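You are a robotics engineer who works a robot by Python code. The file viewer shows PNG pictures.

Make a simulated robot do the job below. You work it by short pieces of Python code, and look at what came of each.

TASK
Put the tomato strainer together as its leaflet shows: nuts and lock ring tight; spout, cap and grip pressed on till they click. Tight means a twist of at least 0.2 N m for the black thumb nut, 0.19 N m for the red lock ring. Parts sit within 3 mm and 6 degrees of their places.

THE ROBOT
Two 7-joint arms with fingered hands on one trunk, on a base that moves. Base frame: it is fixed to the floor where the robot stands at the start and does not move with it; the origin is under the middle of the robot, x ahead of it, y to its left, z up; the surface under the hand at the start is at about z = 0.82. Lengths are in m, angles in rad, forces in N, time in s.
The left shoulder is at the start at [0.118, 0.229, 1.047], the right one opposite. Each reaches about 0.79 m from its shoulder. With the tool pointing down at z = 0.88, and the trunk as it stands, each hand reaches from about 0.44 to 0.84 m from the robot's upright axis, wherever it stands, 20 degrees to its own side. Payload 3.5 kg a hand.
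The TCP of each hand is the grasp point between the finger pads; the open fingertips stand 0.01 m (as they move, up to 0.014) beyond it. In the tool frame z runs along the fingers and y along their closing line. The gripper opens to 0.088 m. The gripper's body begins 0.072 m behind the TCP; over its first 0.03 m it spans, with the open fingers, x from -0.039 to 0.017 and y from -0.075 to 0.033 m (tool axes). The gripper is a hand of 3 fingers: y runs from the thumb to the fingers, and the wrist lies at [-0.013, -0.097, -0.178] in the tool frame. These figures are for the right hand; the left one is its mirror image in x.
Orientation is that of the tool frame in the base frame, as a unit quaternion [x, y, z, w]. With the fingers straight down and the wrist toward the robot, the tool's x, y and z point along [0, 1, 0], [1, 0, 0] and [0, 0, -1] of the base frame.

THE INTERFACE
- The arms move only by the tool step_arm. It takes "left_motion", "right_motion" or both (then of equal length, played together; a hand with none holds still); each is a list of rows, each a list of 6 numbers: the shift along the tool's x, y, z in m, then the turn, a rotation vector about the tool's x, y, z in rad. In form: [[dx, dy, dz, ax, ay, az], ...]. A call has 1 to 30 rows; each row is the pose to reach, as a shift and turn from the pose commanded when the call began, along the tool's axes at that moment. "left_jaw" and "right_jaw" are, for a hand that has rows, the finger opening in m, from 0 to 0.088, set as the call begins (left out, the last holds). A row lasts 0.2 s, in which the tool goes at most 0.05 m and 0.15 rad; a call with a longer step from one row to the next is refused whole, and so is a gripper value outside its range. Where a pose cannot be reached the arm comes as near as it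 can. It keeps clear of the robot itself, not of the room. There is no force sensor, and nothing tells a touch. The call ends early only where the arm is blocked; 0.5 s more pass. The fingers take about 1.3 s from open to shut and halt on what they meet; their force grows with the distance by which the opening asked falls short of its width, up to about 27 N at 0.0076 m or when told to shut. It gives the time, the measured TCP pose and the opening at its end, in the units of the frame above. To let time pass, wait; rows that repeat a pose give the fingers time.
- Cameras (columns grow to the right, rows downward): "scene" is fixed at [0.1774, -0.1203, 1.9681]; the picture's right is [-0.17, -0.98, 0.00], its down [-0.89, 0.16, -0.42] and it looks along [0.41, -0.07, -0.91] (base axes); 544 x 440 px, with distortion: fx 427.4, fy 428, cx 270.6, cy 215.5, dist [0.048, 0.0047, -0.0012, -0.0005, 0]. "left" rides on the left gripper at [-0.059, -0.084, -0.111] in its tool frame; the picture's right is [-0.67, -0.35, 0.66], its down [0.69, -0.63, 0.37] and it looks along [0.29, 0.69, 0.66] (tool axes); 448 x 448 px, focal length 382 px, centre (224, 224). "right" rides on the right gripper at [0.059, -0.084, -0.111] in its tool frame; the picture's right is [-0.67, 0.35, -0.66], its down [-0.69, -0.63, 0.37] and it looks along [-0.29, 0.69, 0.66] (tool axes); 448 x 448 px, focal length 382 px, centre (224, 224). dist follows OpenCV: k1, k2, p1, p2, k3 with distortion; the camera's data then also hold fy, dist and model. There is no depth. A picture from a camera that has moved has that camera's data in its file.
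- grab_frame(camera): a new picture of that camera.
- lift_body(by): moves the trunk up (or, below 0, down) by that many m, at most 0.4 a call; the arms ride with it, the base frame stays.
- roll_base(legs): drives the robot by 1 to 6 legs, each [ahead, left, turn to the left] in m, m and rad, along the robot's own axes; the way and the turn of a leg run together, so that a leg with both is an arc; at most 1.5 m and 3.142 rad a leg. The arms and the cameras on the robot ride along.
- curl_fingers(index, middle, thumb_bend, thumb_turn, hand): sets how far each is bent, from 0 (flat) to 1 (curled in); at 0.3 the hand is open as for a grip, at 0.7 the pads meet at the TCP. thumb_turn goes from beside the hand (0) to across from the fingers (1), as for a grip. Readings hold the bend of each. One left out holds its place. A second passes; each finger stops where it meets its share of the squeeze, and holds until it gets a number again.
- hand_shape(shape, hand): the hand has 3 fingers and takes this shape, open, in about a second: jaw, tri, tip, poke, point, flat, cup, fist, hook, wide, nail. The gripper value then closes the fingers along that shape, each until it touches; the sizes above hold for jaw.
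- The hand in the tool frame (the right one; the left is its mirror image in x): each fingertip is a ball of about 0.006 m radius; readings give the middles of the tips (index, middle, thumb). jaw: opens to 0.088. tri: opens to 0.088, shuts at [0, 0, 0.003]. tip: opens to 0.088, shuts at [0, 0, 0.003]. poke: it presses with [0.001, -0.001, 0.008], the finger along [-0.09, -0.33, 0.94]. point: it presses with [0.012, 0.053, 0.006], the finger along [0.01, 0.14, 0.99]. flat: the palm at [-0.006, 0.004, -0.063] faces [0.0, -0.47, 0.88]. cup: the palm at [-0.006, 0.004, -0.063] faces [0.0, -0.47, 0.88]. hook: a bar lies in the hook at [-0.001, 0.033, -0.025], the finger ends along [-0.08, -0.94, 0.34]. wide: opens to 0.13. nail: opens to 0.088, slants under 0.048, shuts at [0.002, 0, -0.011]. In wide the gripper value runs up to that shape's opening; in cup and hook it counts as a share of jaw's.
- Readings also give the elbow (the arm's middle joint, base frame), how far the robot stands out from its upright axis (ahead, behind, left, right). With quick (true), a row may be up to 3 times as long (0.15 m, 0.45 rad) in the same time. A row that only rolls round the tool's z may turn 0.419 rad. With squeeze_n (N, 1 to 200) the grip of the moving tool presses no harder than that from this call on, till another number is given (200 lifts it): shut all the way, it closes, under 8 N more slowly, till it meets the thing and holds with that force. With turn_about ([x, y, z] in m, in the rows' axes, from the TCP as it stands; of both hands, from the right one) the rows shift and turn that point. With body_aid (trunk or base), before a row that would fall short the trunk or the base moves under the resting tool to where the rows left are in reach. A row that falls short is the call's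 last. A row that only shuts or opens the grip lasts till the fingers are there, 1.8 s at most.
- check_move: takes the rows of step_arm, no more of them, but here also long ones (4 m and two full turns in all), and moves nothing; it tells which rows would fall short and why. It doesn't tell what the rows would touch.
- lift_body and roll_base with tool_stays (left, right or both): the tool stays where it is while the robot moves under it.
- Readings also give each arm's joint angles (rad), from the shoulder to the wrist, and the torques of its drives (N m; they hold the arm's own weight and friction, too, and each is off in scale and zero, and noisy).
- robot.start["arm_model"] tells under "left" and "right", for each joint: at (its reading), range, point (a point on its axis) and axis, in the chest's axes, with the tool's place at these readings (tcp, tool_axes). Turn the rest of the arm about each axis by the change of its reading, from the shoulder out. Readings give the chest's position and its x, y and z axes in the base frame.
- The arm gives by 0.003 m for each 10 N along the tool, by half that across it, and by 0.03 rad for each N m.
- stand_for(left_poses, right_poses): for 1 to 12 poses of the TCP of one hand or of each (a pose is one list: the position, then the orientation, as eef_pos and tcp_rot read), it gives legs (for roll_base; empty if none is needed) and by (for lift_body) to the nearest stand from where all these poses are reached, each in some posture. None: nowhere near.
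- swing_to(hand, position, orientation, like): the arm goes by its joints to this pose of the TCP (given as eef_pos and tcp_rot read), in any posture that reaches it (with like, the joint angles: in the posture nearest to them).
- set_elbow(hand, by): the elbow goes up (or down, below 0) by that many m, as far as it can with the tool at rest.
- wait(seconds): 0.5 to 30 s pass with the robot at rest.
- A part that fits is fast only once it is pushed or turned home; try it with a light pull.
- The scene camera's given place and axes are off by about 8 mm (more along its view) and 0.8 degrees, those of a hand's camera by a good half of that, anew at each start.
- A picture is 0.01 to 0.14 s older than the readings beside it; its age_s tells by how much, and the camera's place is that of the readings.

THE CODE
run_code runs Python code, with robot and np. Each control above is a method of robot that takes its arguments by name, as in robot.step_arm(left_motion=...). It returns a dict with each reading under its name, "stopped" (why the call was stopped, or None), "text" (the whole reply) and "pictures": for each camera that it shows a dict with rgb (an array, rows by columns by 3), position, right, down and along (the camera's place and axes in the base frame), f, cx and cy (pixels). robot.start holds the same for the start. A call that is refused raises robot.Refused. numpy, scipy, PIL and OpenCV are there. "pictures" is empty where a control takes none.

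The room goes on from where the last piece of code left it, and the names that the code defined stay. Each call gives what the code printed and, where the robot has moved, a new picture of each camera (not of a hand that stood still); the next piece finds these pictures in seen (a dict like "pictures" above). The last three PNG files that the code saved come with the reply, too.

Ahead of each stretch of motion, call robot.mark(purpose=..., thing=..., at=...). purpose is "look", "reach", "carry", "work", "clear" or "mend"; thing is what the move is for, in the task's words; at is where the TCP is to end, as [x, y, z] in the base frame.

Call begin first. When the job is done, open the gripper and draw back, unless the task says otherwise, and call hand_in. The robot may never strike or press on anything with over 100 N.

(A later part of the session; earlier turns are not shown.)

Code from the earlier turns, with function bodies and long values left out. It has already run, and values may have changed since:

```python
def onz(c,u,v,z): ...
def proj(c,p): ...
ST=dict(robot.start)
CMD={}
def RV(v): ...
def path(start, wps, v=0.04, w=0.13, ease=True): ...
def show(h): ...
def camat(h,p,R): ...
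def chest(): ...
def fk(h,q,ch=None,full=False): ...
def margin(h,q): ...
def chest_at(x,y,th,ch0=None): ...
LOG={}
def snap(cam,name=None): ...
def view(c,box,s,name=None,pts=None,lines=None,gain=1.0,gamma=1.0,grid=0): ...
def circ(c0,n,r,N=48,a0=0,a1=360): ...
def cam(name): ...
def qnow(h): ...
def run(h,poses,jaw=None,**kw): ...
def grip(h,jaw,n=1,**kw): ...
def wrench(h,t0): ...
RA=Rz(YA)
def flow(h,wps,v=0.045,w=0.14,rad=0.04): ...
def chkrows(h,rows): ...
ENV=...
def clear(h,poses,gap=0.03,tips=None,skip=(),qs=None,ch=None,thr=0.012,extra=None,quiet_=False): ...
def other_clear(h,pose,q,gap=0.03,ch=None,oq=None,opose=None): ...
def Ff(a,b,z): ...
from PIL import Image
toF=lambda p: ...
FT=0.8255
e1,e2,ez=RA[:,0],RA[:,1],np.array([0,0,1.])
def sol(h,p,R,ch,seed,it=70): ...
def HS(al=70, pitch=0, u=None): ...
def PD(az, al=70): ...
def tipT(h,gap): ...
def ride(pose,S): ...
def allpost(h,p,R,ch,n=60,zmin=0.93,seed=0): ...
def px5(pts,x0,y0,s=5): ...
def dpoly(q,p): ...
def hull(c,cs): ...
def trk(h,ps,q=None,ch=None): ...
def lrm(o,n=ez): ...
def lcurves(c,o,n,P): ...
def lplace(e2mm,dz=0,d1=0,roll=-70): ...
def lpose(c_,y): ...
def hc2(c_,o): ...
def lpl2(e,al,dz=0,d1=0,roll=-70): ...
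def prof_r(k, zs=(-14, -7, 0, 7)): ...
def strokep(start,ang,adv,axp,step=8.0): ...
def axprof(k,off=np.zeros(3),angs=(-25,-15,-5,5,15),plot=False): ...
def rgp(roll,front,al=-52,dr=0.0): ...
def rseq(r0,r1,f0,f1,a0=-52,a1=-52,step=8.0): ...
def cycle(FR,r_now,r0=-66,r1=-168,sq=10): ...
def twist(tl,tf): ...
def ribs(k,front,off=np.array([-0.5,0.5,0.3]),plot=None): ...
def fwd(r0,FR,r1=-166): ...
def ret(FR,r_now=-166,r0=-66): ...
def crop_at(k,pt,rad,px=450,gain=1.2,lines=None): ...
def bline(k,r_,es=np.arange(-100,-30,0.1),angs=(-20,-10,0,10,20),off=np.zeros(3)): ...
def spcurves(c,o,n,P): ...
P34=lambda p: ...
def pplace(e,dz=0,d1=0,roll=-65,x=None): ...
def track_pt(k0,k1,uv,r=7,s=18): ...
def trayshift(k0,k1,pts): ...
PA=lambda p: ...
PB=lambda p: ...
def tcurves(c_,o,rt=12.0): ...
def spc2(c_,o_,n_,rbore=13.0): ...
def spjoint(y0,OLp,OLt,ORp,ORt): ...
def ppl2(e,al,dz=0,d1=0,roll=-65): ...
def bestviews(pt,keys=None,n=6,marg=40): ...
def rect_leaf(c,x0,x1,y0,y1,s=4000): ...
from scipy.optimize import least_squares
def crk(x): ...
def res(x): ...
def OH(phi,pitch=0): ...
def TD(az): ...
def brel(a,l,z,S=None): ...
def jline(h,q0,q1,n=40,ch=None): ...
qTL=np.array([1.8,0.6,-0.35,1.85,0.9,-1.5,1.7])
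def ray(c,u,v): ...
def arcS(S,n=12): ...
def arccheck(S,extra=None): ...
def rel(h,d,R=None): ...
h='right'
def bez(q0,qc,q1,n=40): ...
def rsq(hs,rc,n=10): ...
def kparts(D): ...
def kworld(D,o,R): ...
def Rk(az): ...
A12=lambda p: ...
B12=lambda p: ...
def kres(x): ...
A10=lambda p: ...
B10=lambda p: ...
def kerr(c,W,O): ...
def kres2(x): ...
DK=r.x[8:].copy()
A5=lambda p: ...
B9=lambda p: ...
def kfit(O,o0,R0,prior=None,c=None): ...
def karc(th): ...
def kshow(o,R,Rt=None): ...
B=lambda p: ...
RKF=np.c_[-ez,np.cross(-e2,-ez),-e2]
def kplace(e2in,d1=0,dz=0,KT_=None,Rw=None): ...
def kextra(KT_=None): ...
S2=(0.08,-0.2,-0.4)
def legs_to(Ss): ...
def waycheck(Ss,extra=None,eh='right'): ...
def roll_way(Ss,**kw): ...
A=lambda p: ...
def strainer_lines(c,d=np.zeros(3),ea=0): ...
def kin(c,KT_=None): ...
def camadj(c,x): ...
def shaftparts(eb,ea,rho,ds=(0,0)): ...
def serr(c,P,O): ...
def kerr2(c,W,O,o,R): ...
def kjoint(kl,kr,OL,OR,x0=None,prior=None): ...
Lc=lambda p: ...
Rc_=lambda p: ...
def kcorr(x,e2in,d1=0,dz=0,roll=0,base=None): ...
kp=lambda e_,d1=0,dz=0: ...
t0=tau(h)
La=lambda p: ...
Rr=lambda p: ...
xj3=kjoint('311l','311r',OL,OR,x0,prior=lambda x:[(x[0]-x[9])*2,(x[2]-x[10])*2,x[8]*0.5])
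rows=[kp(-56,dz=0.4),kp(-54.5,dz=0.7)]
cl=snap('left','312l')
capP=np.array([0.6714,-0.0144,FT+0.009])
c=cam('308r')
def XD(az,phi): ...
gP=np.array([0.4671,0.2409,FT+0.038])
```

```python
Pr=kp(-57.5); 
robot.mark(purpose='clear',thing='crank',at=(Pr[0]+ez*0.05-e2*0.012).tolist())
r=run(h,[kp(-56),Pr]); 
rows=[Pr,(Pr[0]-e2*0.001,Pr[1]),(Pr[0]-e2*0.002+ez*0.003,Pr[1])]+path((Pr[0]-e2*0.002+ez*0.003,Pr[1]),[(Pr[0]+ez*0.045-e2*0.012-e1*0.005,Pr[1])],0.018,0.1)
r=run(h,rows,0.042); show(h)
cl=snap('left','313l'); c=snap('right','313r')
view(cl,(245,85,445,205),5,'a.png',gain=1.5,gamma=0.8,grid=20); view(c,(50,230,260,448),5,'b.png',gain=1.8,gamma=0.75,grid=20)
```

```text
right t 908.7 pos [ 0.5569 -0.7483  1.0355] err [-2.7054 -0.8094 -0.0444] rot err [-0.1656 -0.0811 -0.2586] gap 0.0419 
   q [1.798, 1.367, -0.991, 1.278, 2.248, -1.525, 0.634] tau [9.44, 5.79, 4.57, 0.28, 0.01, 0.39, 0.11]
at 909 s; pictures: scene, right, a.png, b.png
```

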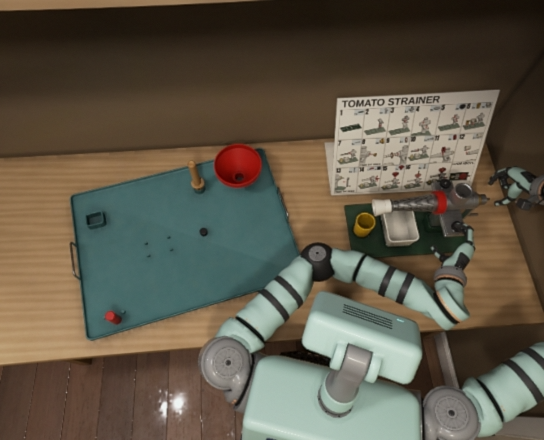

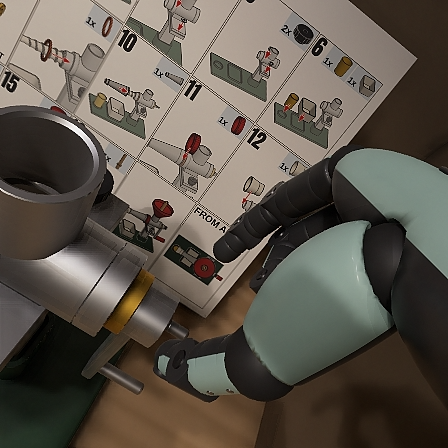

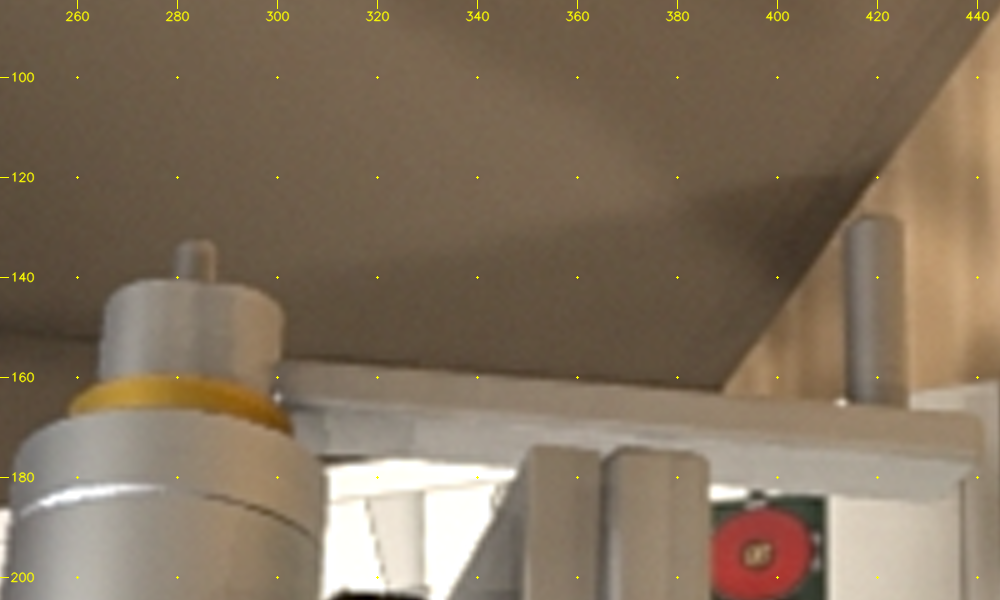

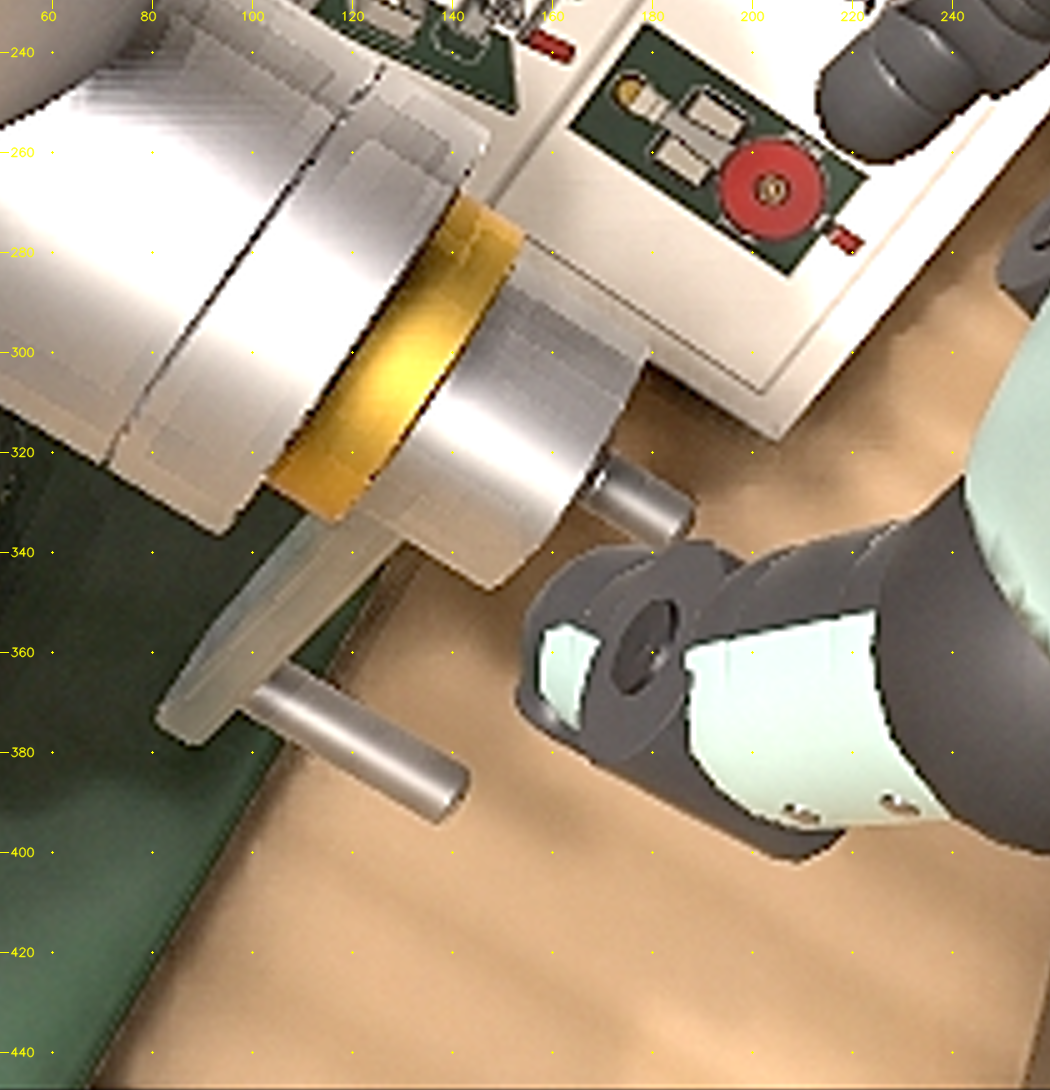

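```python
La=lambda p:px5(p,245,85,5); Rr=lambda p:px5(p,50,230,5)
OL=dict(fl=La([(70,402),(100,384),(165,374),(245,390),(290,420)]),bar=La([(20,450),(75,418),(165,409),(265,432),(322,470)]),gro=La([(25,510),(120,489),(200,496),(305,540)]),sp=La([(195,238),(175,255),(215,258)]),bot=La([(103,320),(125,288),(190,279),(260,292),(282,330)]),
 arm=La([(300,360),(970,413),(330,457),(930,498)]),pin=La([(846,250),(850,380),(903,235),(908,380),(874,214)]))
OR=dict(fl=Rr([(468,194),(515,225),(275,484),(326,518)]),fo=Rr([(510,270),(440,385),(365,495)]),back=Rr([(490,140),(440,215),(340,365),(235,520)]),gro=Rr([(385,65),(265,235),(165,375),(108,462)]),bot=Rr([(530,272),(640,345),(630,400),(560,520),(490,588),(405,540)]),sp=Rr([(615,455),(683,497),(590,505),(660,545),(688,530)]),
 arm=Rr([(310,520),(200,635),(170,690),(175,738),(230,720),(330,620),(395,555)]),pin=Rr([(295,663),(460,765),(250,712),(432,822),(464,797)]))
xj4=kjoint('313l','313r',OL,OR,xj3,prior=lambda x:[(x[0]-x[9])*2,(x[2]-x[10])*2,x[8]*0.5])
Wk=kworld(DK,Ff(xj4[0],xj4[1],33+xj4[2]),RV(RA@np.radians(xj4[3:6]))@RKF); print('pin tip',toF(Wk['pinT'][:-1].mean(0)),'base',toF(Wk['pinB'][:-1].mean(0)))
# withdrawal plan
SG=(-0.03,0.10,-0.2); chG=chest_at(*SG); Sn=ST['robot x, y, heading']
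RG=XD(0,10); qG,e_=sol(h,gP,RG,chG,np.array([1.6,0.2,-1.4,1.85,0.2,-1.2,0.4])); print('pick',qG.round(2),e_,fk(h,qG,chG,True)[2][3].round(2))
Dn=RV(ez*(Sn[2]-SG[2]))
PT=(brel(0.46,-0.02,0.98),Dn@XD(0,20)); qT,e_=sol(h,*PT,chest(),np.array([1.7,0.6,-1.4,2.0,0.4,-1.3,0.5])); print('travel',PT[0],qT.round(2),e_,fk(h,qT,None,True)[2][3].round(2))
q0=qnow(h); qc=np.array([1.8,1.5,-1.1,2.0,1.6,-1.45,0.7]); qs=bez(q0,qc,qT,30); d0=CMD[h][0]-fk(h,q0)[0]; d1=PT[0]-fk(h,qT)[0]
ss=np.linspace(0,1,31)[1:]; psR=[(fk(h,q)[0]+d0*(1-s)**2,fk(h,q)[1]) for q,s in zip(qs,ss)]; psR[-1]=PT
rowsR=path(CMD[h],psR,0.04,0.13); qR=trk(h,rowsR); clear(h,rowsR,tips=tipT(h,0.042),qs=qR,thr=0.05); print([toF(p).round().tolist() for p,R in rowsR[::2]])
ql=qnow('left'); dl=CMD['left'][0]-fk('left',ql)[0]; psl=[(p+dl*(1-s)**2,R) for (p,R),s in zip(jline('left',ql,qTL,30),ss)]
rowsL=path(CMD['left'],psl,0.042,0.14); qL=trk('left',rowsL); clear('left',rowsL,gap=0.061,qs=qL,thr=0.05)
print([other_clear(h,rowsR[i],qR[i],0.042,None,qL[min(i,len(qL)-1)],rowsL[min(i,len(qL)-1)])[0] for i in range(len(rowsR))])
```

```text
rms 0.47
hole-shaft e1 -0.15 z -0.45 | inner face e2 -59.6 sd [0.22 0.22 0.25]
crank rot about e1,e2,ez [-0.1  0.  -1.5] sd [0.32 0.43 0.63]
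flange inner -52.2 auger ax 3.3 roll(e1->ez) 0.0 (sd 0.8) shaft off [-0.06 -0.33]
camL [ 0.4  2.7 -0.5 -0.3 -0.1  0.1] camR [ 1.4  4.2  2.2 -0.2  0.  -0.2]
pin tip [ -1.2764 -99.2155 -62.3195] base [ -0.4526 -68.3631 -62.3937]
pick [ 1.54  0.16 -1.39  1.84  0.16 -1.34  0.37] 1.2812928142303247e-05 [ 0.32 -0.15  0.91]
travel [ 0.4948 -0.3999  0.98  ] [ 0.92 -0.34 -0.    2.48  1.31 -2.46 -0.66] 0.018434542922087637 [ 0.28 -0.4   0.79]
trk n 21 maxerr 14.4 min margin 0.02 max dq 0.95 end [ 0.92 -0.36 -0.    2.49  1.3  -2.47 -0.67]
clear: [(-39.3, 'table', 19, 'fore'), (-26.3, 'screen', 7, 'middletip'), (-20.8, 'inlet', 4, 'middletip'), (-20.6, 'auger', 7, 'middletip'), (-20.3, 'spout', 10, 'middle'), (-19.3, 'barrel', 6, 'middletip'), (-15.6, 'lring', 6, 'middletip'), (-11.1, 'collar', 5, 'indextip'), (-9.0, 'stip', 9, 'index'), (-2.0, 'neck', 5, 'indextip'), (2.2, 'bush', 2, 'indextip'), (4.4, 'plate', 6, 'thumbtip'), (8.6, 'nutN', 5, 'thumbtip'), (10.0, 'crankhub', 2, 'indextip'), (12.0, 'shaft', 2, 'indextip'), (20.5, 'post', 5, 'indextip'), (21.9, 'crank', 2, 'indextip'), (26.7, 'nutF', 4, 'indextip'), (28.0, 'cup', 12, 'indextip'), (45.4, 'tub', 10, 'indextip')]
[[-7.0, -76.0, 73.0], [-10.0, -49.0, 51.0], [-9.0, -11.0, 29.0], [-9.0, 32.0, 10.0], [-10.0, 80.0, -5.0], [-15.0, 132.0, -16.0], [-24.0, 185.0, -20.0], [-39.0, 239.0, -14.0], [-58.0, 285.0, 5.0], [-80.0, 297.0, 37.0], [-106.0, 259.0, 23.0]]
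trk n 12 maxerr 0.0 min margin 0.40 max dq 0.08 end [ 1.8   0.61 -0.36  1.85  0.9  -1.5   1.7 ]
clear: [(38.0, 'inlet', 2, 'indextip'), (47.8, 'nutN', 0, 'indextip'), (48.3, 'lring', 1, 'middletip')]
[np.float64(0.081), np.float64(0.048), np.float64(0.017), np.float64(0.026), np.float64(0.038), np.float64(0.05), np.float64(0.052), np.float64(0.057), np.float64(0.076), np.float64(0.103), np.float64(0.134), np.float64(0.15), np.float64(0.155), np.float64(0.162), np.float64(0.16), np.float64(0.159), np.float64(0.153), np.float64(0.14), np.float64(0.135), np.float64(0.162), np.float64(0.176)]
at 909 s; pictures: a.png, b.png
```

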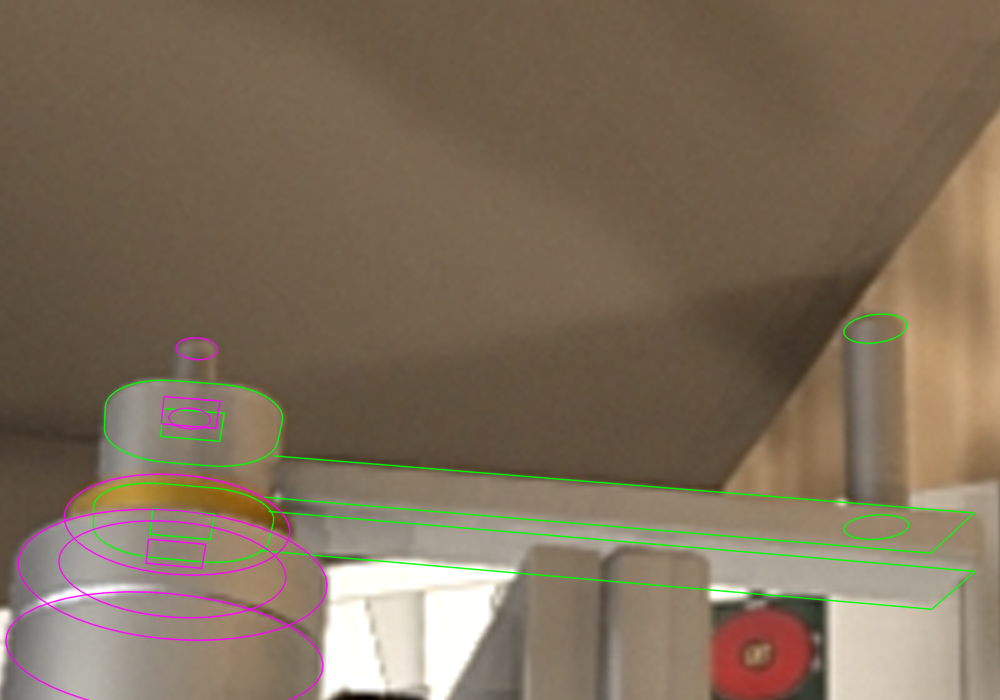

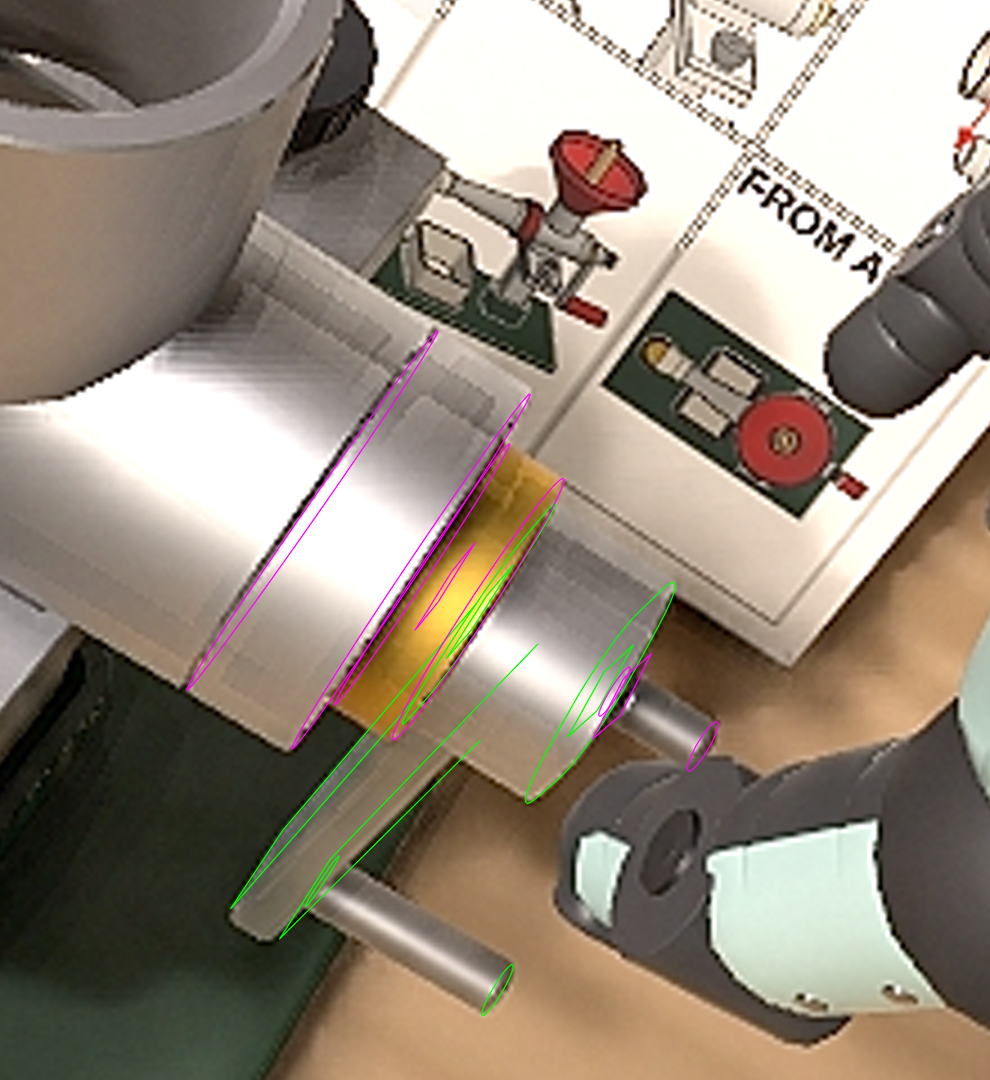

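```python
WAYG=[(-0.015,-0.165,-0.40),SG]; waycheck(WAYG)
stR=ride(CMD[h],SG); stL=ride(CMD['left'],SG); q0=qnow(h); ql=qnow('left')
dG=RG[:,2]*np.array([1,1,0]); dG/=np.linalg.norm(dG); yG=RG[:,1]
PVg=(gP-dG*0.06-yG*0.03+ez*0.03,XD(0,14)); qVg,e_=sol(h,*PVg,chG,qG); print(qVg.round(2),e_,proj(camat(h,*PVg),np.array([gP-ez*0.038,gP+ez*0.016])).round())
for qc in ([1.8,1.0,-1.2,1.9,1.3,-1.45,0.6],[1.9,0.8,-1.3,1.8,1.2,-1.4,0.6]):
    qs=bez(q0,np.array(qc),qVg,30); d0=stR[0]-fk(h,q0,chG)[0]
    psR=[(fk(h,q,chG)[0]+d0*(1-s)**2,fk(h,q,chG)[1]) for q,s in zip(qs,ss)]; psR[-1]=PVg
    rowsR=path(stR,psR,0.042,0.14); qR=trk(h,rowsR,q0,chG); clear(h,rowsR,tips=tipT(h,0.042),qs=qR,ch=chG,thr=0.05); print([p.round(2).tolist() for p,R in rowsR[::2]]); print([fk(h,q,chG,True)[2][3].round(2).tolist() for q in qR[::3]])
    for sfr in (0.5,1.0):
        psl=jline('left',ql,ql+(qTL-ql)*sfr,30,chG); rowsL=path(stL,psl,0.042,0.14); qL=trk('left',rowsL,ql,chG)
        print([float(other_clear(h,rowsR[i],qR[i],0.042,chG,qL[min(i,len(qL)-1)],rowsL[min(i,len(qL)-1)])[0]) for i in range(len(rowsR))],other_clear(h,(gP+ez*0.04,RG),qG,0.03,chG,qL[-1],rowsL[-1]))
```

```text
base margin to table 0.015
left (np.float64(47.4), 'nutN', 0, 'indextip', 0)
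right (np.float64(22.5), 'crankhub', 0, 'indextip', 1)
[ 1.46  0.19 -1.29  2.13  0.37 -1.63  0.34] 2.508585805423562e-05 [[ 76. 225.]
 [160. 281.]]
trk n 20 maxerr 0.0 min margin 0.38 max dq 0.11 end [ 1.64  0.23 -1.4   2.13  0.43 -1.65  0.55]
clear: [(21.3, 'tray', 13, 'indextip'), (24.2, 'rimnear', 16, 'indextip'), (24.8, 'table', 13, 'indextip'), (27.0, 'grip', 17, 'indextip')]
[[0.55, -0.33, 1.02], [0.57, -0.29, 0.99], [0.58, -0.25, 0.95], [0.58, -0.2, 0.92], [0.58, -0.14, 0.9], [0.57, -0.07, 0.88], [0.55, 0.01, 0.86], [0.52, 0.08, 0.86], [0.47, 0.14, 0.87], [0.42, 0.2, 0.89]]
[[0.19, -0.41, 1.09], [0.23, -0.39, 1.07], [0.26, -0.36, 1.06], [0.29, -0.33, 1.03], [0.32, -0.28, 1.0], [0.33, -0.23, 0.97], [0.34, -0.17, 0.95]]
trk n 7 maxerr 0.0 min margin 0.39 max dq 0.07 end [ 1.93  0.33 -0.79  1.65  0.93 -1.82  1.66]
[0.071, 0.027, -0.012, 0.003, -0.016, -0.008, -0.03, -0.032, 0.002, 0.034, 0.062, 0.057, 0.051, 0.053, 0.056, 0.065, 0.069, 0.058, 0.05, 0.044] (np.float64(0.026), 'flange', 'upper')
trk n 12 maxerr 0.0 min margin 0.40 max dq 0.08 end [ 1.8   0.61 -0.36  1.85  0.9  -1.5   1.71]
[0.07, 0.026, -0.013, 0.01, -0.006, 0.005, 0.0, 0.037, 0.085, 0.134, 0.182, 0.178, 0.167, 0.16, 0.155, 0.14, 0.121, 0.099, 0.081, 0.07] (np.float64(0.056), 'palm', 'upper')
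trk n 19 maxerr 0.0 min margin 0.38 max dq 0.12 end [ 1.65  0.23 -1.4   2.13  0.43 -1.65  0.56]
clear: [(22.3, 'grip', 16, 'indextip'), (22.7, 'tray', 13, 'indextip'), (23.7, 'rimnear', 15, 'index'), (26.2, 'table', 13, 'indextip')]
[[0.56, -0.32, 1.02], [0.58, -0.27, 0.98], [0.59, -0.22, 0.95], [0.6, -0.17, 0.92], [0.6, -0.1, 0.9], [0.58, -0.03, 0.88], [0.55, 0.05, 0.86], [0.51, 0.12, 0.86], [0.45, 0.18, 0.87], [0.41, 0.21, 0.89]]
[[0.2, -0.41, 1.09], [0.24, -0.38, 1.07], [0.28, -0.34, 1.05], [0.31, -0.3, 1.03], [0.33, -0.25, 1.0], [0.34, -0.2, 0.97], [0.34, -0.16, 0.94]]
trk n 7 maxerr 0.0 min margin 0.39 max dq 0.07 end [ 1.93  0.33 -0.79  1.65  0.93 -1.82  1.66]
[0.07, 0.022, -0.021, -0.006, -0.04, -0.02, -0.051, -0.013, 0.013, 0.044, 0.048, 0.041, 0.04, 0.044, 0.055, 0.065, 0.055, 0.049, 0.044] (np.float64(0.026), 'flange', 'upper')
trk n 12 maxerr 0.0 min margin 0.40 max dq 0.08 end [ 1.8   0.61 -0.36  1.85  0.9  -1.5   1.71]
[0.069, 0.02, -0.017, -0.01, -0.031, -0.019, -0.019, 0.031, 0.083, 0.135, 0.158, 0.154, 0.146, 0.142, 0.135, 0.119, 0.099, 0.082, 0.07] (np.float64(0.056), 'palm', 'upper')
at 909 s; pictures: none, as the robot has not moved
```

```python
ql=qnow('left'); dl=CMD['left'][0]-fk('left',ql)[0]; psl=[(p+dl*(1-s)**2,R) for (p,R),s in zip(jline('left',ql,qTL,30),ss)]
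rowsL=path(CMD['left'],psl,0.042,0.14); qL=trk('left',rowsL); oL=clear('left',rowsL,gap=0.061,qs=qL,thr=0.05)
PB=(Ff(-85,-55,88),RV(ez*np.radians(8))@OH(-5,14))
rowsR=flow(h,[(CMD[h][0]+ez*0.008-e1*0.03,CMD[h][1]),PB],v=0.012,w=0.04,rad=0.03); qR=trk(h,rowsR); oR=clear(h,rowsR,tips=tipT(h,0.042),qs=qR,thr=0.05)
oc=[float(other_clear(h,rowsR[min(i,len(qR)-1)],qR[min(i,len(qR)-1)],0.042,None,qL[min(i,len(qL)-1)],rowsL[min(i,len(qL)-1)])[0]) for i in range(max(len(rowsR),len(rowsL)))]; print(oc)
print(min((clear(h,[ride(PB,Sx)],tips=tipT(h,0.042),qs=[qR[-1]],ch=chest_at(*Sx),quiet_=True)[0]+(i,) for i,Sx in enumerate(legs_to([SG])[1])),key=lambda o:o[0]))
```

```text
trk n 12 maxerr 0.0 min margin 0.40 max dq 0.08 end [ 1.8   0.61 -0.36  1.85  0.9  -1.5   1.7 ]
clear: [(38.0, 'inlet', 2, 'indextip'), (47.8, 'nutN', 0, 'indextip'), (48.3, 'lring', 1, 'middletip')]
trk n 14 maxerr 0.0 min margin 0.60 max dq 0.07 end [ 1.45  1.72 -0.66  1.9   1.98 -1.22  0.58]
clear: [(28.1, 'crankhub', 0, 'indextip'), (31.6, 'bush', 0, 'indextip'), (32.3, 'barrel', 0, 'indextip'), (34.6, 'rightwall', 11, 'upper'), (37.8, 'shaft', 0, 'indextip'), (44.5, 'inlet', 8, 'indextip'), (48.5, 'crank', 0, 'indextip')]
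[0.092, 0.09, 0.083, 0.09, 0.112, 0.132, 0.152, 0.183, 0.217, 0.245, 0.276, 0.292, 0.291, 0.29]
(np.float64(33.2), 'inlet', 0, 'indextip', 0)
at 909 s; pictures: none, as the robot has not moved
```

```python
robot.mark(purpose='clear',thing='crank',at=rowsL[-1][0].tolist())
r=run('left',rowsL); show('left'); print(ST['left_elbow'],ST['stands out'])
if waycheck(WAYG)>18:
    robot.mark(purpose='reach',thing='grip',at=gP.tolist())
    r=roll_way(WAYG); snap('scene','314s')
```

```text
left t 911.7 pos [ 0.6006 -0.4451  1.2917] err [-0.1364  1.377   0.7784] rot err [ 0.1264 -0.1649  0.0993] gap 0.0609 
   q [1.813, 0.569, -0.318, 1.838, 0.904, -1.531, 1.674] tau [13.06, 3.34, 3.83, -0.24, -0.39, 0.17, 0.0]
[0.5745, -0.1153, 1.0482] [0.702, 0.257, 0.336, 0.523]
base margin to table 0.015
left (np.float64(115.3), 'grip', 0, 'upper', 14)
right (np.float64(22.1), 'crankhub', 0, 'indextip', 1)
None base [-0.0347, 0.1055, -0.2] stands [0.702, 0.259, 0.336, 0.523] t 915.0
at 915 s; pictures: scene, right, left
```

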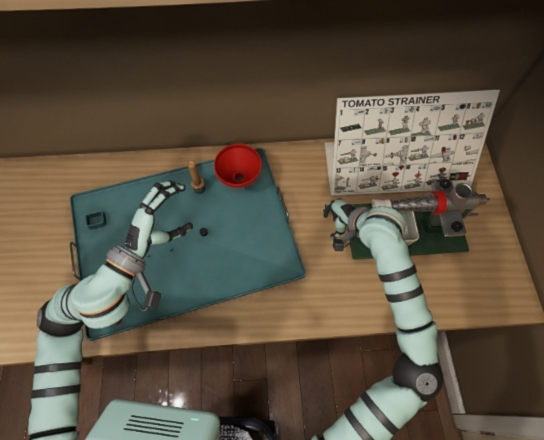

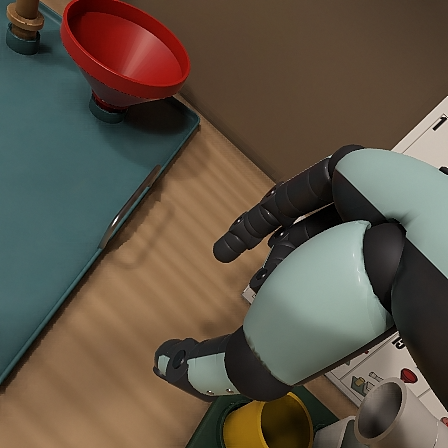

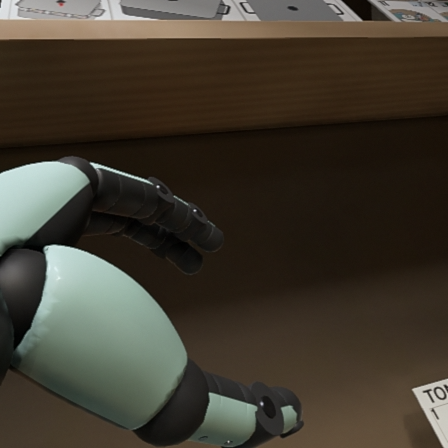

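```python
chN=chest(); q0=qnow(h)
PVg=(gP-dG*0.055-yG*0.02+ez*0.022,XD(0,12)); qVg,e_=sol(h,*PVg,chN,qG); print(qVg.round(2),e_,proj(camat(h,*PVg),np.array([gP-ez*0.038,gP+ez*0.016])).round())
qs=bez(q0,np.array([1.8,1.0,-1.2,1.95,1.3,-1.45,0.6]),qVg,30); d0=CMD[h][0]-fk(h,q0)[0]
psR=[(fk(h,q)[0]+d0*(1-s)**2+np.array([-0.035,0,0.05])*np.sin(np.pi*s),fk(h,q)[1]) for q,s in zip(qs,ss)]; psR[-1]=PVg
rowsR=path(CMD[h],psR,0.042,0.14); qR=trk(h,rowsR); o=clear(h,rowsR,tips=tipT(h,0.042),qs=qR,thr=0.06); print([p.round(2).tolist() for p,R in rowsR[::2]]); print([fk(h,q,None,True)[2][3].round(2).tolist() for q in qR[::3]])
print(min(other_clear(h,p_,q_,0.042) for p_,q_ in zip(rowsR,qR))); chkrows(h,rowsR+[(gP,RG)])
```

```text
[ 1.46  0.18 -1.32  2.09  0.29 -1.58  0.33] 2.130458591638996e-05 [[ 77. 237.]
 [164. 297.]]
trk n 19 maxerr 0.0 min margin 0.41 max dq 0.13 end [ 1.68  0.22 -1.46  2.09  0.37 -1.63  0.6 ]
clear: [(23.0, 'grip', 17, 'indextip'), (33.2, 'rimnear', 16, 'indextip'), (43.6, 'tray', 15, 'indextip'), (47.1, 'table', 15, 'indextip')]
[[0.55, -0.32, 1.03], [0.55, -0.28, 1.01], [0.55, -0.23, 0.98], [0.55, -0.18, 0.96], [0.54, -0.12, 0.94], [0.54, -0.05, 0.92], [0.52, 0.03, 0.9], [0.49, 0.1, 0.88], [0.45, 0.17, 0.88], [0.41, 0.22, 0.89]]
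[[0.19, -0.41, 1.09], [0.21, -0.39, 1.09], [0.24, -0.37, 1.08], [0.28, -0.33, 1.06], [0.32, -0.28, 1.03], [0.34, -0.21, 0.98], [0.34, -0.15, 0.95]]
(np.float64(0.074), 'palm', 'upper')
right 20 rows: every row is in reach
at 915 s; pictures: scene
```

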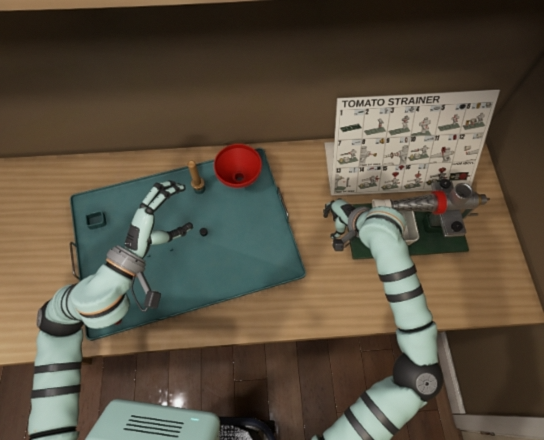

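```python
psR=[(fk(h,q)[0]+d0*(1-s)**2+np.array([-0.055,0,0])*np.sin(np.pi*s**1.3)+ez*0.05*np.sin(np.pi*s),fk(h,q)[1]) for q,s in zip(qs,ss)]; psR[-1]=PVg
rowsR=path(CMD[h],psR,0.042,0.14); qR=trk(h,rowsR); o=clear(h,rowsR,tips=tipT(h,0.042),qs=qR,thr=0.06)
if o[0][0]>25 and chkrows(h,rowsR):
    r=run(h,rowsR); show(h); print(ST['right_elbow'],ST['chest position']); c=snap('right','315r'); snap('scene','315s')
    view(c,(30,170,230,370),5,'a.png',gain=1.5,gamma=0.8,grid=20)
```

```text
trk n 19 maxerr 0.0 min margin 0.34 max dq 0.14 end [ 1.72  0.23 -1.48  2.09  0.39 -1.64  0.65]
clear: [(25.3, 'grip', 17, 'indextip'), (32.6, 'rimnear', 16, 'indextip'), (43.9, 'tray', 15, 'indextip'), (47.4, 'table', 15, 'indextip')]
right 19 rows: every row is in reach
right t 919.9 pos [0.4128 0.2207 0.885 ] err [ 0.7 -0.2 -0.5] rot err [-0.1611  0.2511  0.0169] gap 0.0419 
   q [1.772, 0.222, -1.508, 2.082, 0.415, -1.644, 0.703] tau [8.47, 2.74, 4.85, 0.96, -0.69, -0.35, 0.02]
[0.3427, -0.1376, 0.98] [0.032, 0.0923, 1.0206]
at 920 s; pictures: scene, right, a.png
```

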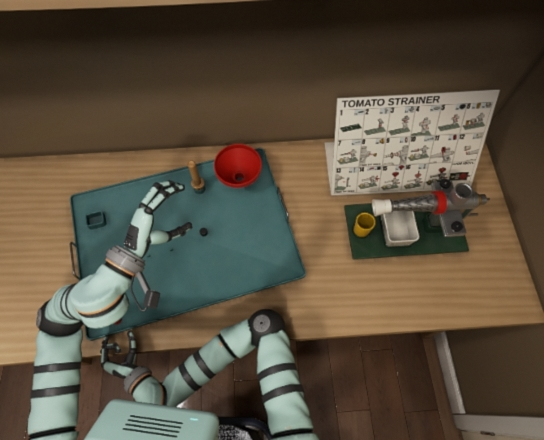

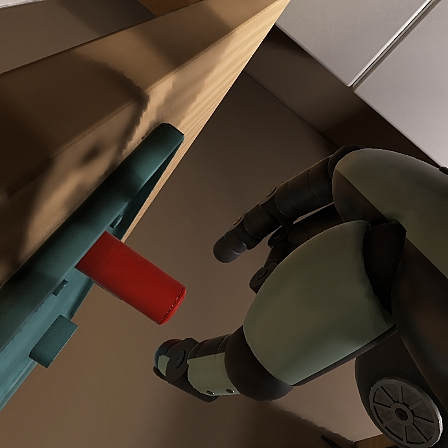

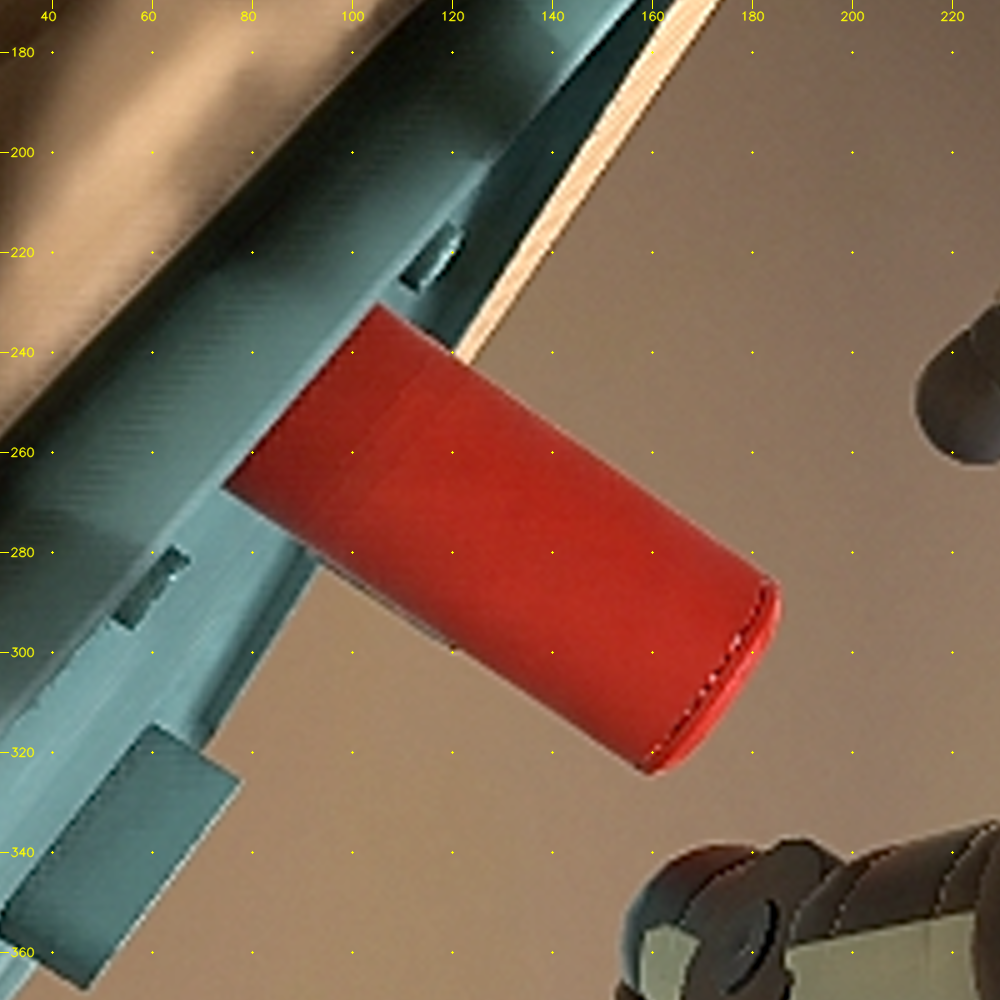

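```python
cs=snap('scene','315s'); cs0=cam('298s')
view(cs0,(98,300,134,332),24,'a.png',gain=1.4,grid=5)
v=bestviews([0.467,0.24,0.87],n=8,marg=5); print(v)
c15=LOG['15r']; uv=np.ravel(proj(c15,np.array([0.452,0.262,0.86]))); view(c15,(uv[0]-40,uv[1]-40,uv[0]+40,uv[1]+40),9,'b.png',gain=1.4,grid=10)
```

```text
[(0.205, '315r', array([154., 290.])), (0.444, '0l', array([241., 407.])), (0.466, '16r', array([405., 221.])), (0.493, '15r', array([359., 241.])), (0.51, '17r', array([431., 245.])), (0.51, '18r', array([431., 245.])), (0.539, '19r', array([408., 288.]))]
at 920 s; pictures: a.png, b.png
```

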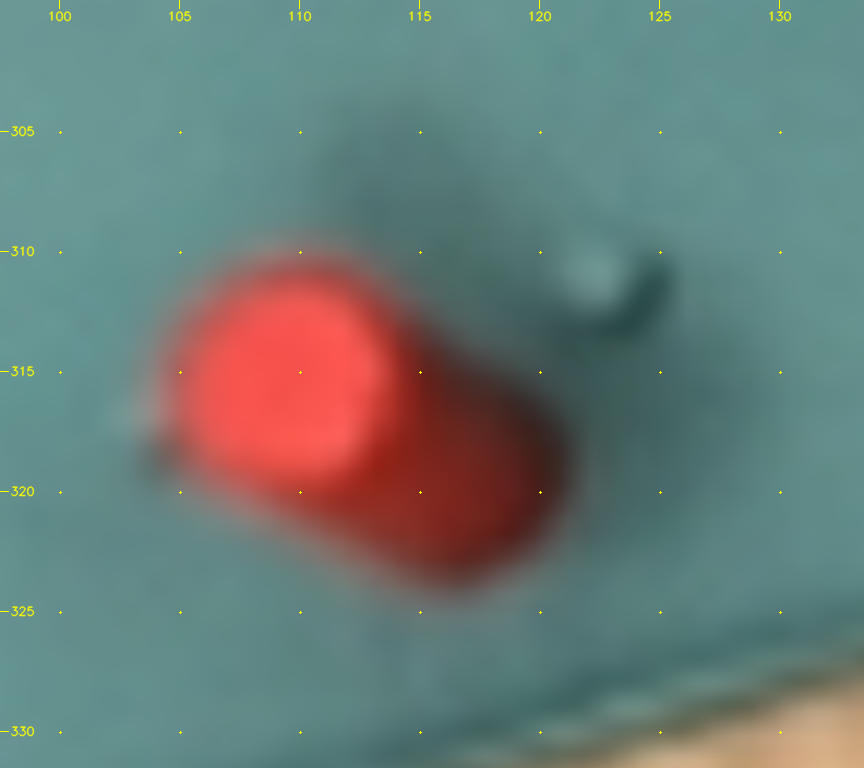

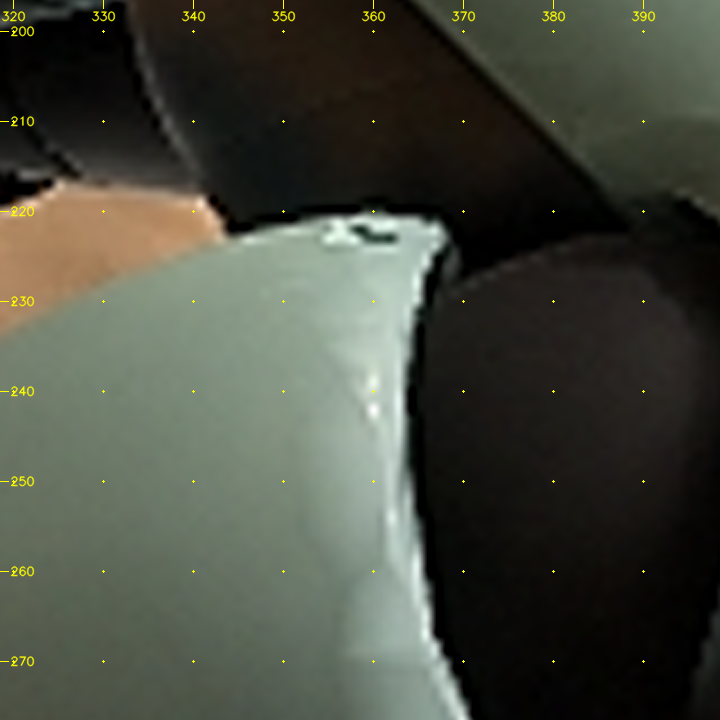

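```python
c=cam('315r'); A=lambda p:px5(p,30,170,5)
sil_=A([(385,305),(580,445),(765,576),(228,492),(440,632),(635,768),(780,605),(745,690),(690,757)])
def f(x):
    b=np.r_[x[:2],FT]; t=b+ez*x[2]
    return np.r_[dpoly(hull(c,[circ(b,ez,x[3]),circ(t-ez*0.001,ez,x[3]),circ(t,ez,x[3]-0.001)]),sil_),(proj(cs0,t)-[109.3,315.3]).ravel(),(proj(cs0,b)-[116.3,319.0]).ravel()*0.7]
r=least_squares(f,[0.467,0.241,0.055,0.011],x_scale=1e-3); xg=r.x; print(xg,r.fun.round(2))
pm,Rm=c['tool']; g_t=Rm.T@(np.r_[xg[:2],FT]-pm); g_c=CMD[h][0]+CMD[h][1]@g_t; print(g_c)
for k,uv in (('postA',(122.3,311)),('postB',(103.6,316.8))): print(k,onz(cs0,*uv,FT+0.015))
```

```text
[0.4688 0.2403 0.0607 0.0119] [-0.49  0.    0.17 -0.16  0.41 -0.26  0.92 -0.64 -0.14  0.05 -0.52  0.71  0.27]
[0.4684 0.2406 0.8263]
postA [0.4846 0.2221 0.8405]
postB [0.4786 0.2702 0.8405]
at 920 s; pictures: none, as the robot has not moved
```

```python
ENV['grip']=('c',np.r_[g_c[:2],0.82],np.r_[g_c[:2],FT+0.0605],0.012,0.012)
gP=np.r_[g_c[:2],FT+0.0365]; RG=XD(0,9); PG=(gP-RG@np.array([0,-0.0008,0.003]),RG)
rows=flow(h,[(PG[0]-dG*0.030+ez*0.005,RG),PG],v=0.014,w=0.05,rad=0.012); q2=trk(h,rows); o=clear(h,rows,tips=tipT(h,0.042),qs=q2,thr=0.04); print(min(other_clear(h,p_,q_,0.042) for p_,q_ in zip(rows,q2)))
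if o[0][0]>4:
    r=run(h,rows); show(h); c=snap('right','316r')
    b=np.r_[xg[:2],FT]; view(c,(90,180,290,380),5,'a.png',gain=1.5,gamma=0.8,grid=20,lines=[hull(c,[circ(b,ez,xg[3]),circ(b+ez*xg[2],ez,xg[3])])])
```

```text
trk n 6 maxerr 0.0 min margin 0.44 max dq 0.06 end [ 1.71  0.2  -1.53  1.86  0.2  -1.4   0.62]
clear: [(7.7, 'grip', 5, 'thumbtip'), (17.8, 'rimnear', 5, 'index'), (26.5, 'table', 5, 'cam'), (29.3, 'tray', 5, 'index'), (36.9, 'rimleft', 5, 'index')]
(np.float64(0.078), 'palm', 'upper')
right t 921.6 pos [0.4652 0.2423 0.8631] err [-0.2108  0.8875  0.6307] rot err [-0.0999  0.3321 -0.2361] gap 0.0419 
   q [1.801, 0.182, -1.588, 1.845, 0.248, -1.424, 0.716] tau [8.64, 3.46, 4.96, 0.96, -0.67, -0.33, 0.01]
at 922 s; pictures: scene, right, a.png
```

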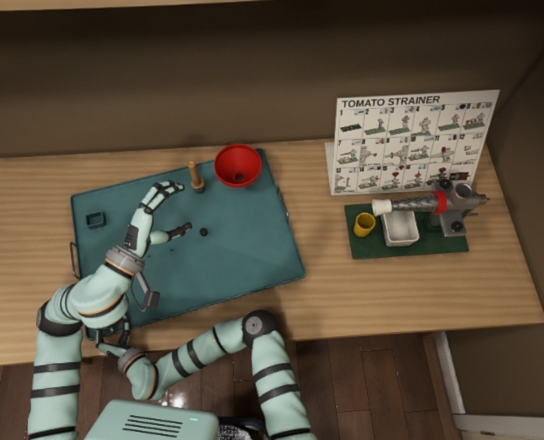

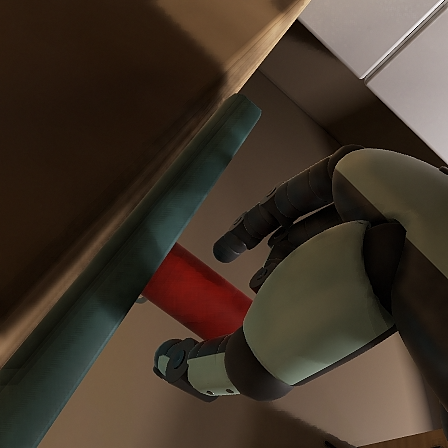

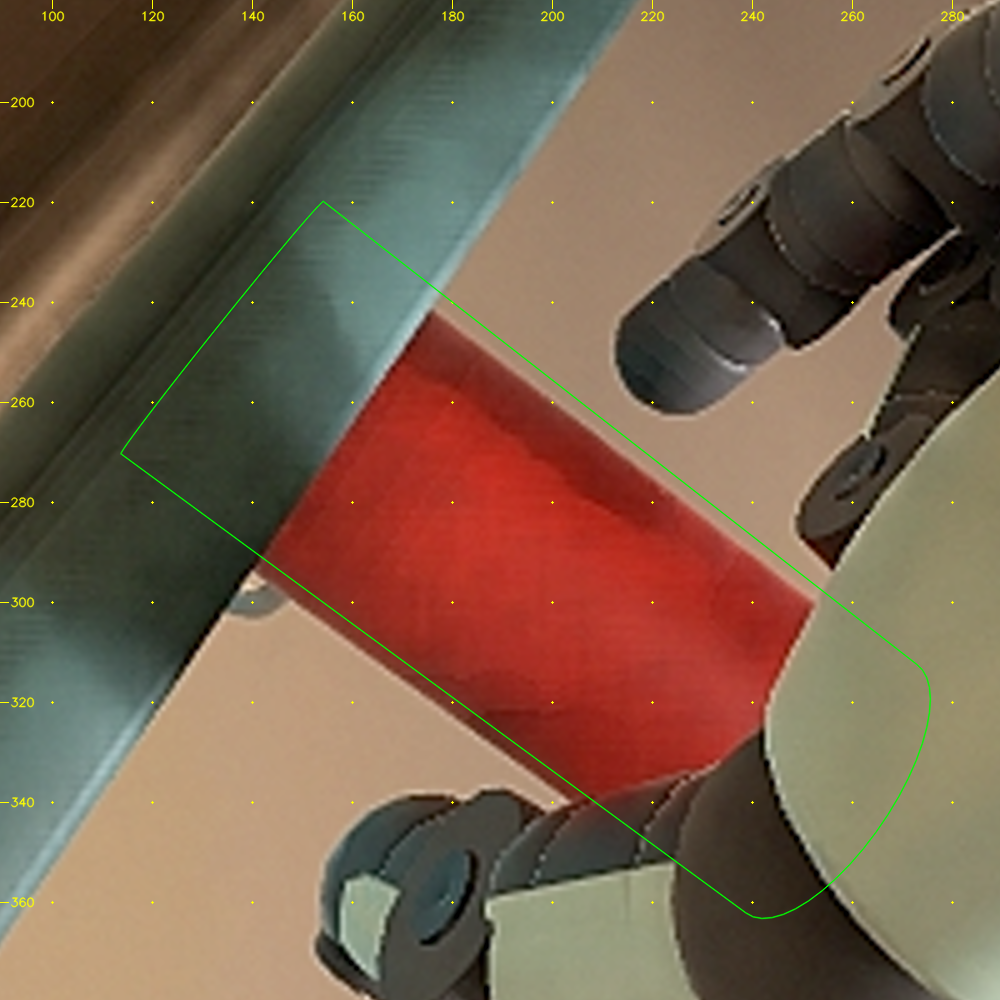

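```python
c2=cam('316r'); A=lambda p:px5(p,90,180,5); sil2=A([(435,310),(620,455),(812,602),(256,572),(410,686),(567,800)])
def cmdcam(P): return camat(h,*P)
cA=cmdcam(PVg); cB=cmdcam(PG)
def cyl(x): b=np.r_[x[:2],FT]; t=b+ez*x[2]; return [circ(b,ez,x[3]),circ(t-ez*0.001,ez,x[3]),circ(t,ez,x[3]-0.001)]
for nm,(a,b) in (('measured',(cam('315r'),c2)),('commanded',(cA,cB))):
    r=least_squares(lambda x:np.r_[dpoly(hull(a,cyl(x)),sil_),dpoly(hull(b,cyl(x)),sil2),(x[3]-0.012)*3000,(x[:2]-xg[:2])*300],xg,x_scale=1e-3); P_=c2['tool'] if nm=='measured' else PG
    print(nm,r.x,r.fun.std().round(2),'axis pt in tool',(P_[1].T@(np.r_[r.x[:2],P_[0][2]]-P_[0])*1e3).round(1))
```

```text
measured [0.4664 0.2392 0.0602 0.0118] 0.59 axis pt in tool [-0.2 -3.1  1.2]
commanded [0.4718 0.2422 0.0622 0.0122] 0.68 axis pt in tool [-1.   0.8  6.3]
at 922 s; pictures: none, as the robot has not moved
```

```python
r=grip(h,0.0,squeeze_n=12); c=snap('right','317r')
robot.mark(purpose='carry',thing='grip',at=Ff(0,-105,-62).tolist())
rows=path(CMD[h],[(CMD[h][0]+ez*0.018,RG),(CMD[h][0]+ez*0.04-yG*0.015,RG)],0.014,0.1); q2=trk(h,rows); print(min(other_clear(h,p_,q_,0.03) for p_,q_ in zip(rows,q2)))
r=run(h,rows); show(h); print(ST['right_fingertips']); c=snap('right','318r')
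Image.fromarray(np.hstack([view(cam(k),(90,190,270,370),4.5,gain=1.5,gamma=0.8,grid=20) for k in ('317r','318r')])).save('a.png')
```

```text
right t 923.3 pos [0.4652 0.2421 0.863 ] err [-0.2108  0.6875  0.5307] rot err [-0.0998  0.4062 -0.2359] gap 0.0167 
   q [1.801, 0.182, -1.588, 1.847, 0.248, -1.424, 0.716] tau [8.85, 3.11, 5.02, 0.83, -0.71, -0.37, 0.02]
tips [[-0.0009, 0.0123, 0.0033], [-0.0072, -0.0032, -0.0432], [-0.0005, -0.0178, 0.0018]] bend [0.64, 0.96, 0.6, 1.0]
trk n 5 maxerr 0.0 min margin 0.55 max dq 0.03 end [ 1.78  0.28 -1.47  1.96  0.31 -1.43  0.59]
(np.float64(0.062), 'palm', 'upper')
right t 924.7 pos [0.4638 0.227  0.9018] err [-1.6108  0.5875 -0.6693] rot err [-0.1743  0.3321 -0.1489] gap 0.016 
   q [1.864, 0.264, -1.524, 1.946, 0.349, -1.443, 0.681] tau [9.43, 4.08, 5.31, 0.72, -0.77, -0.29, 0.03]
[[0.0004, 0.0126, 0.0033], [-0.0066, -0.002, -0.0493], [0.0006, -0.0169, 0.002]]
at 925 s; pictures: scene, right, a.png
```

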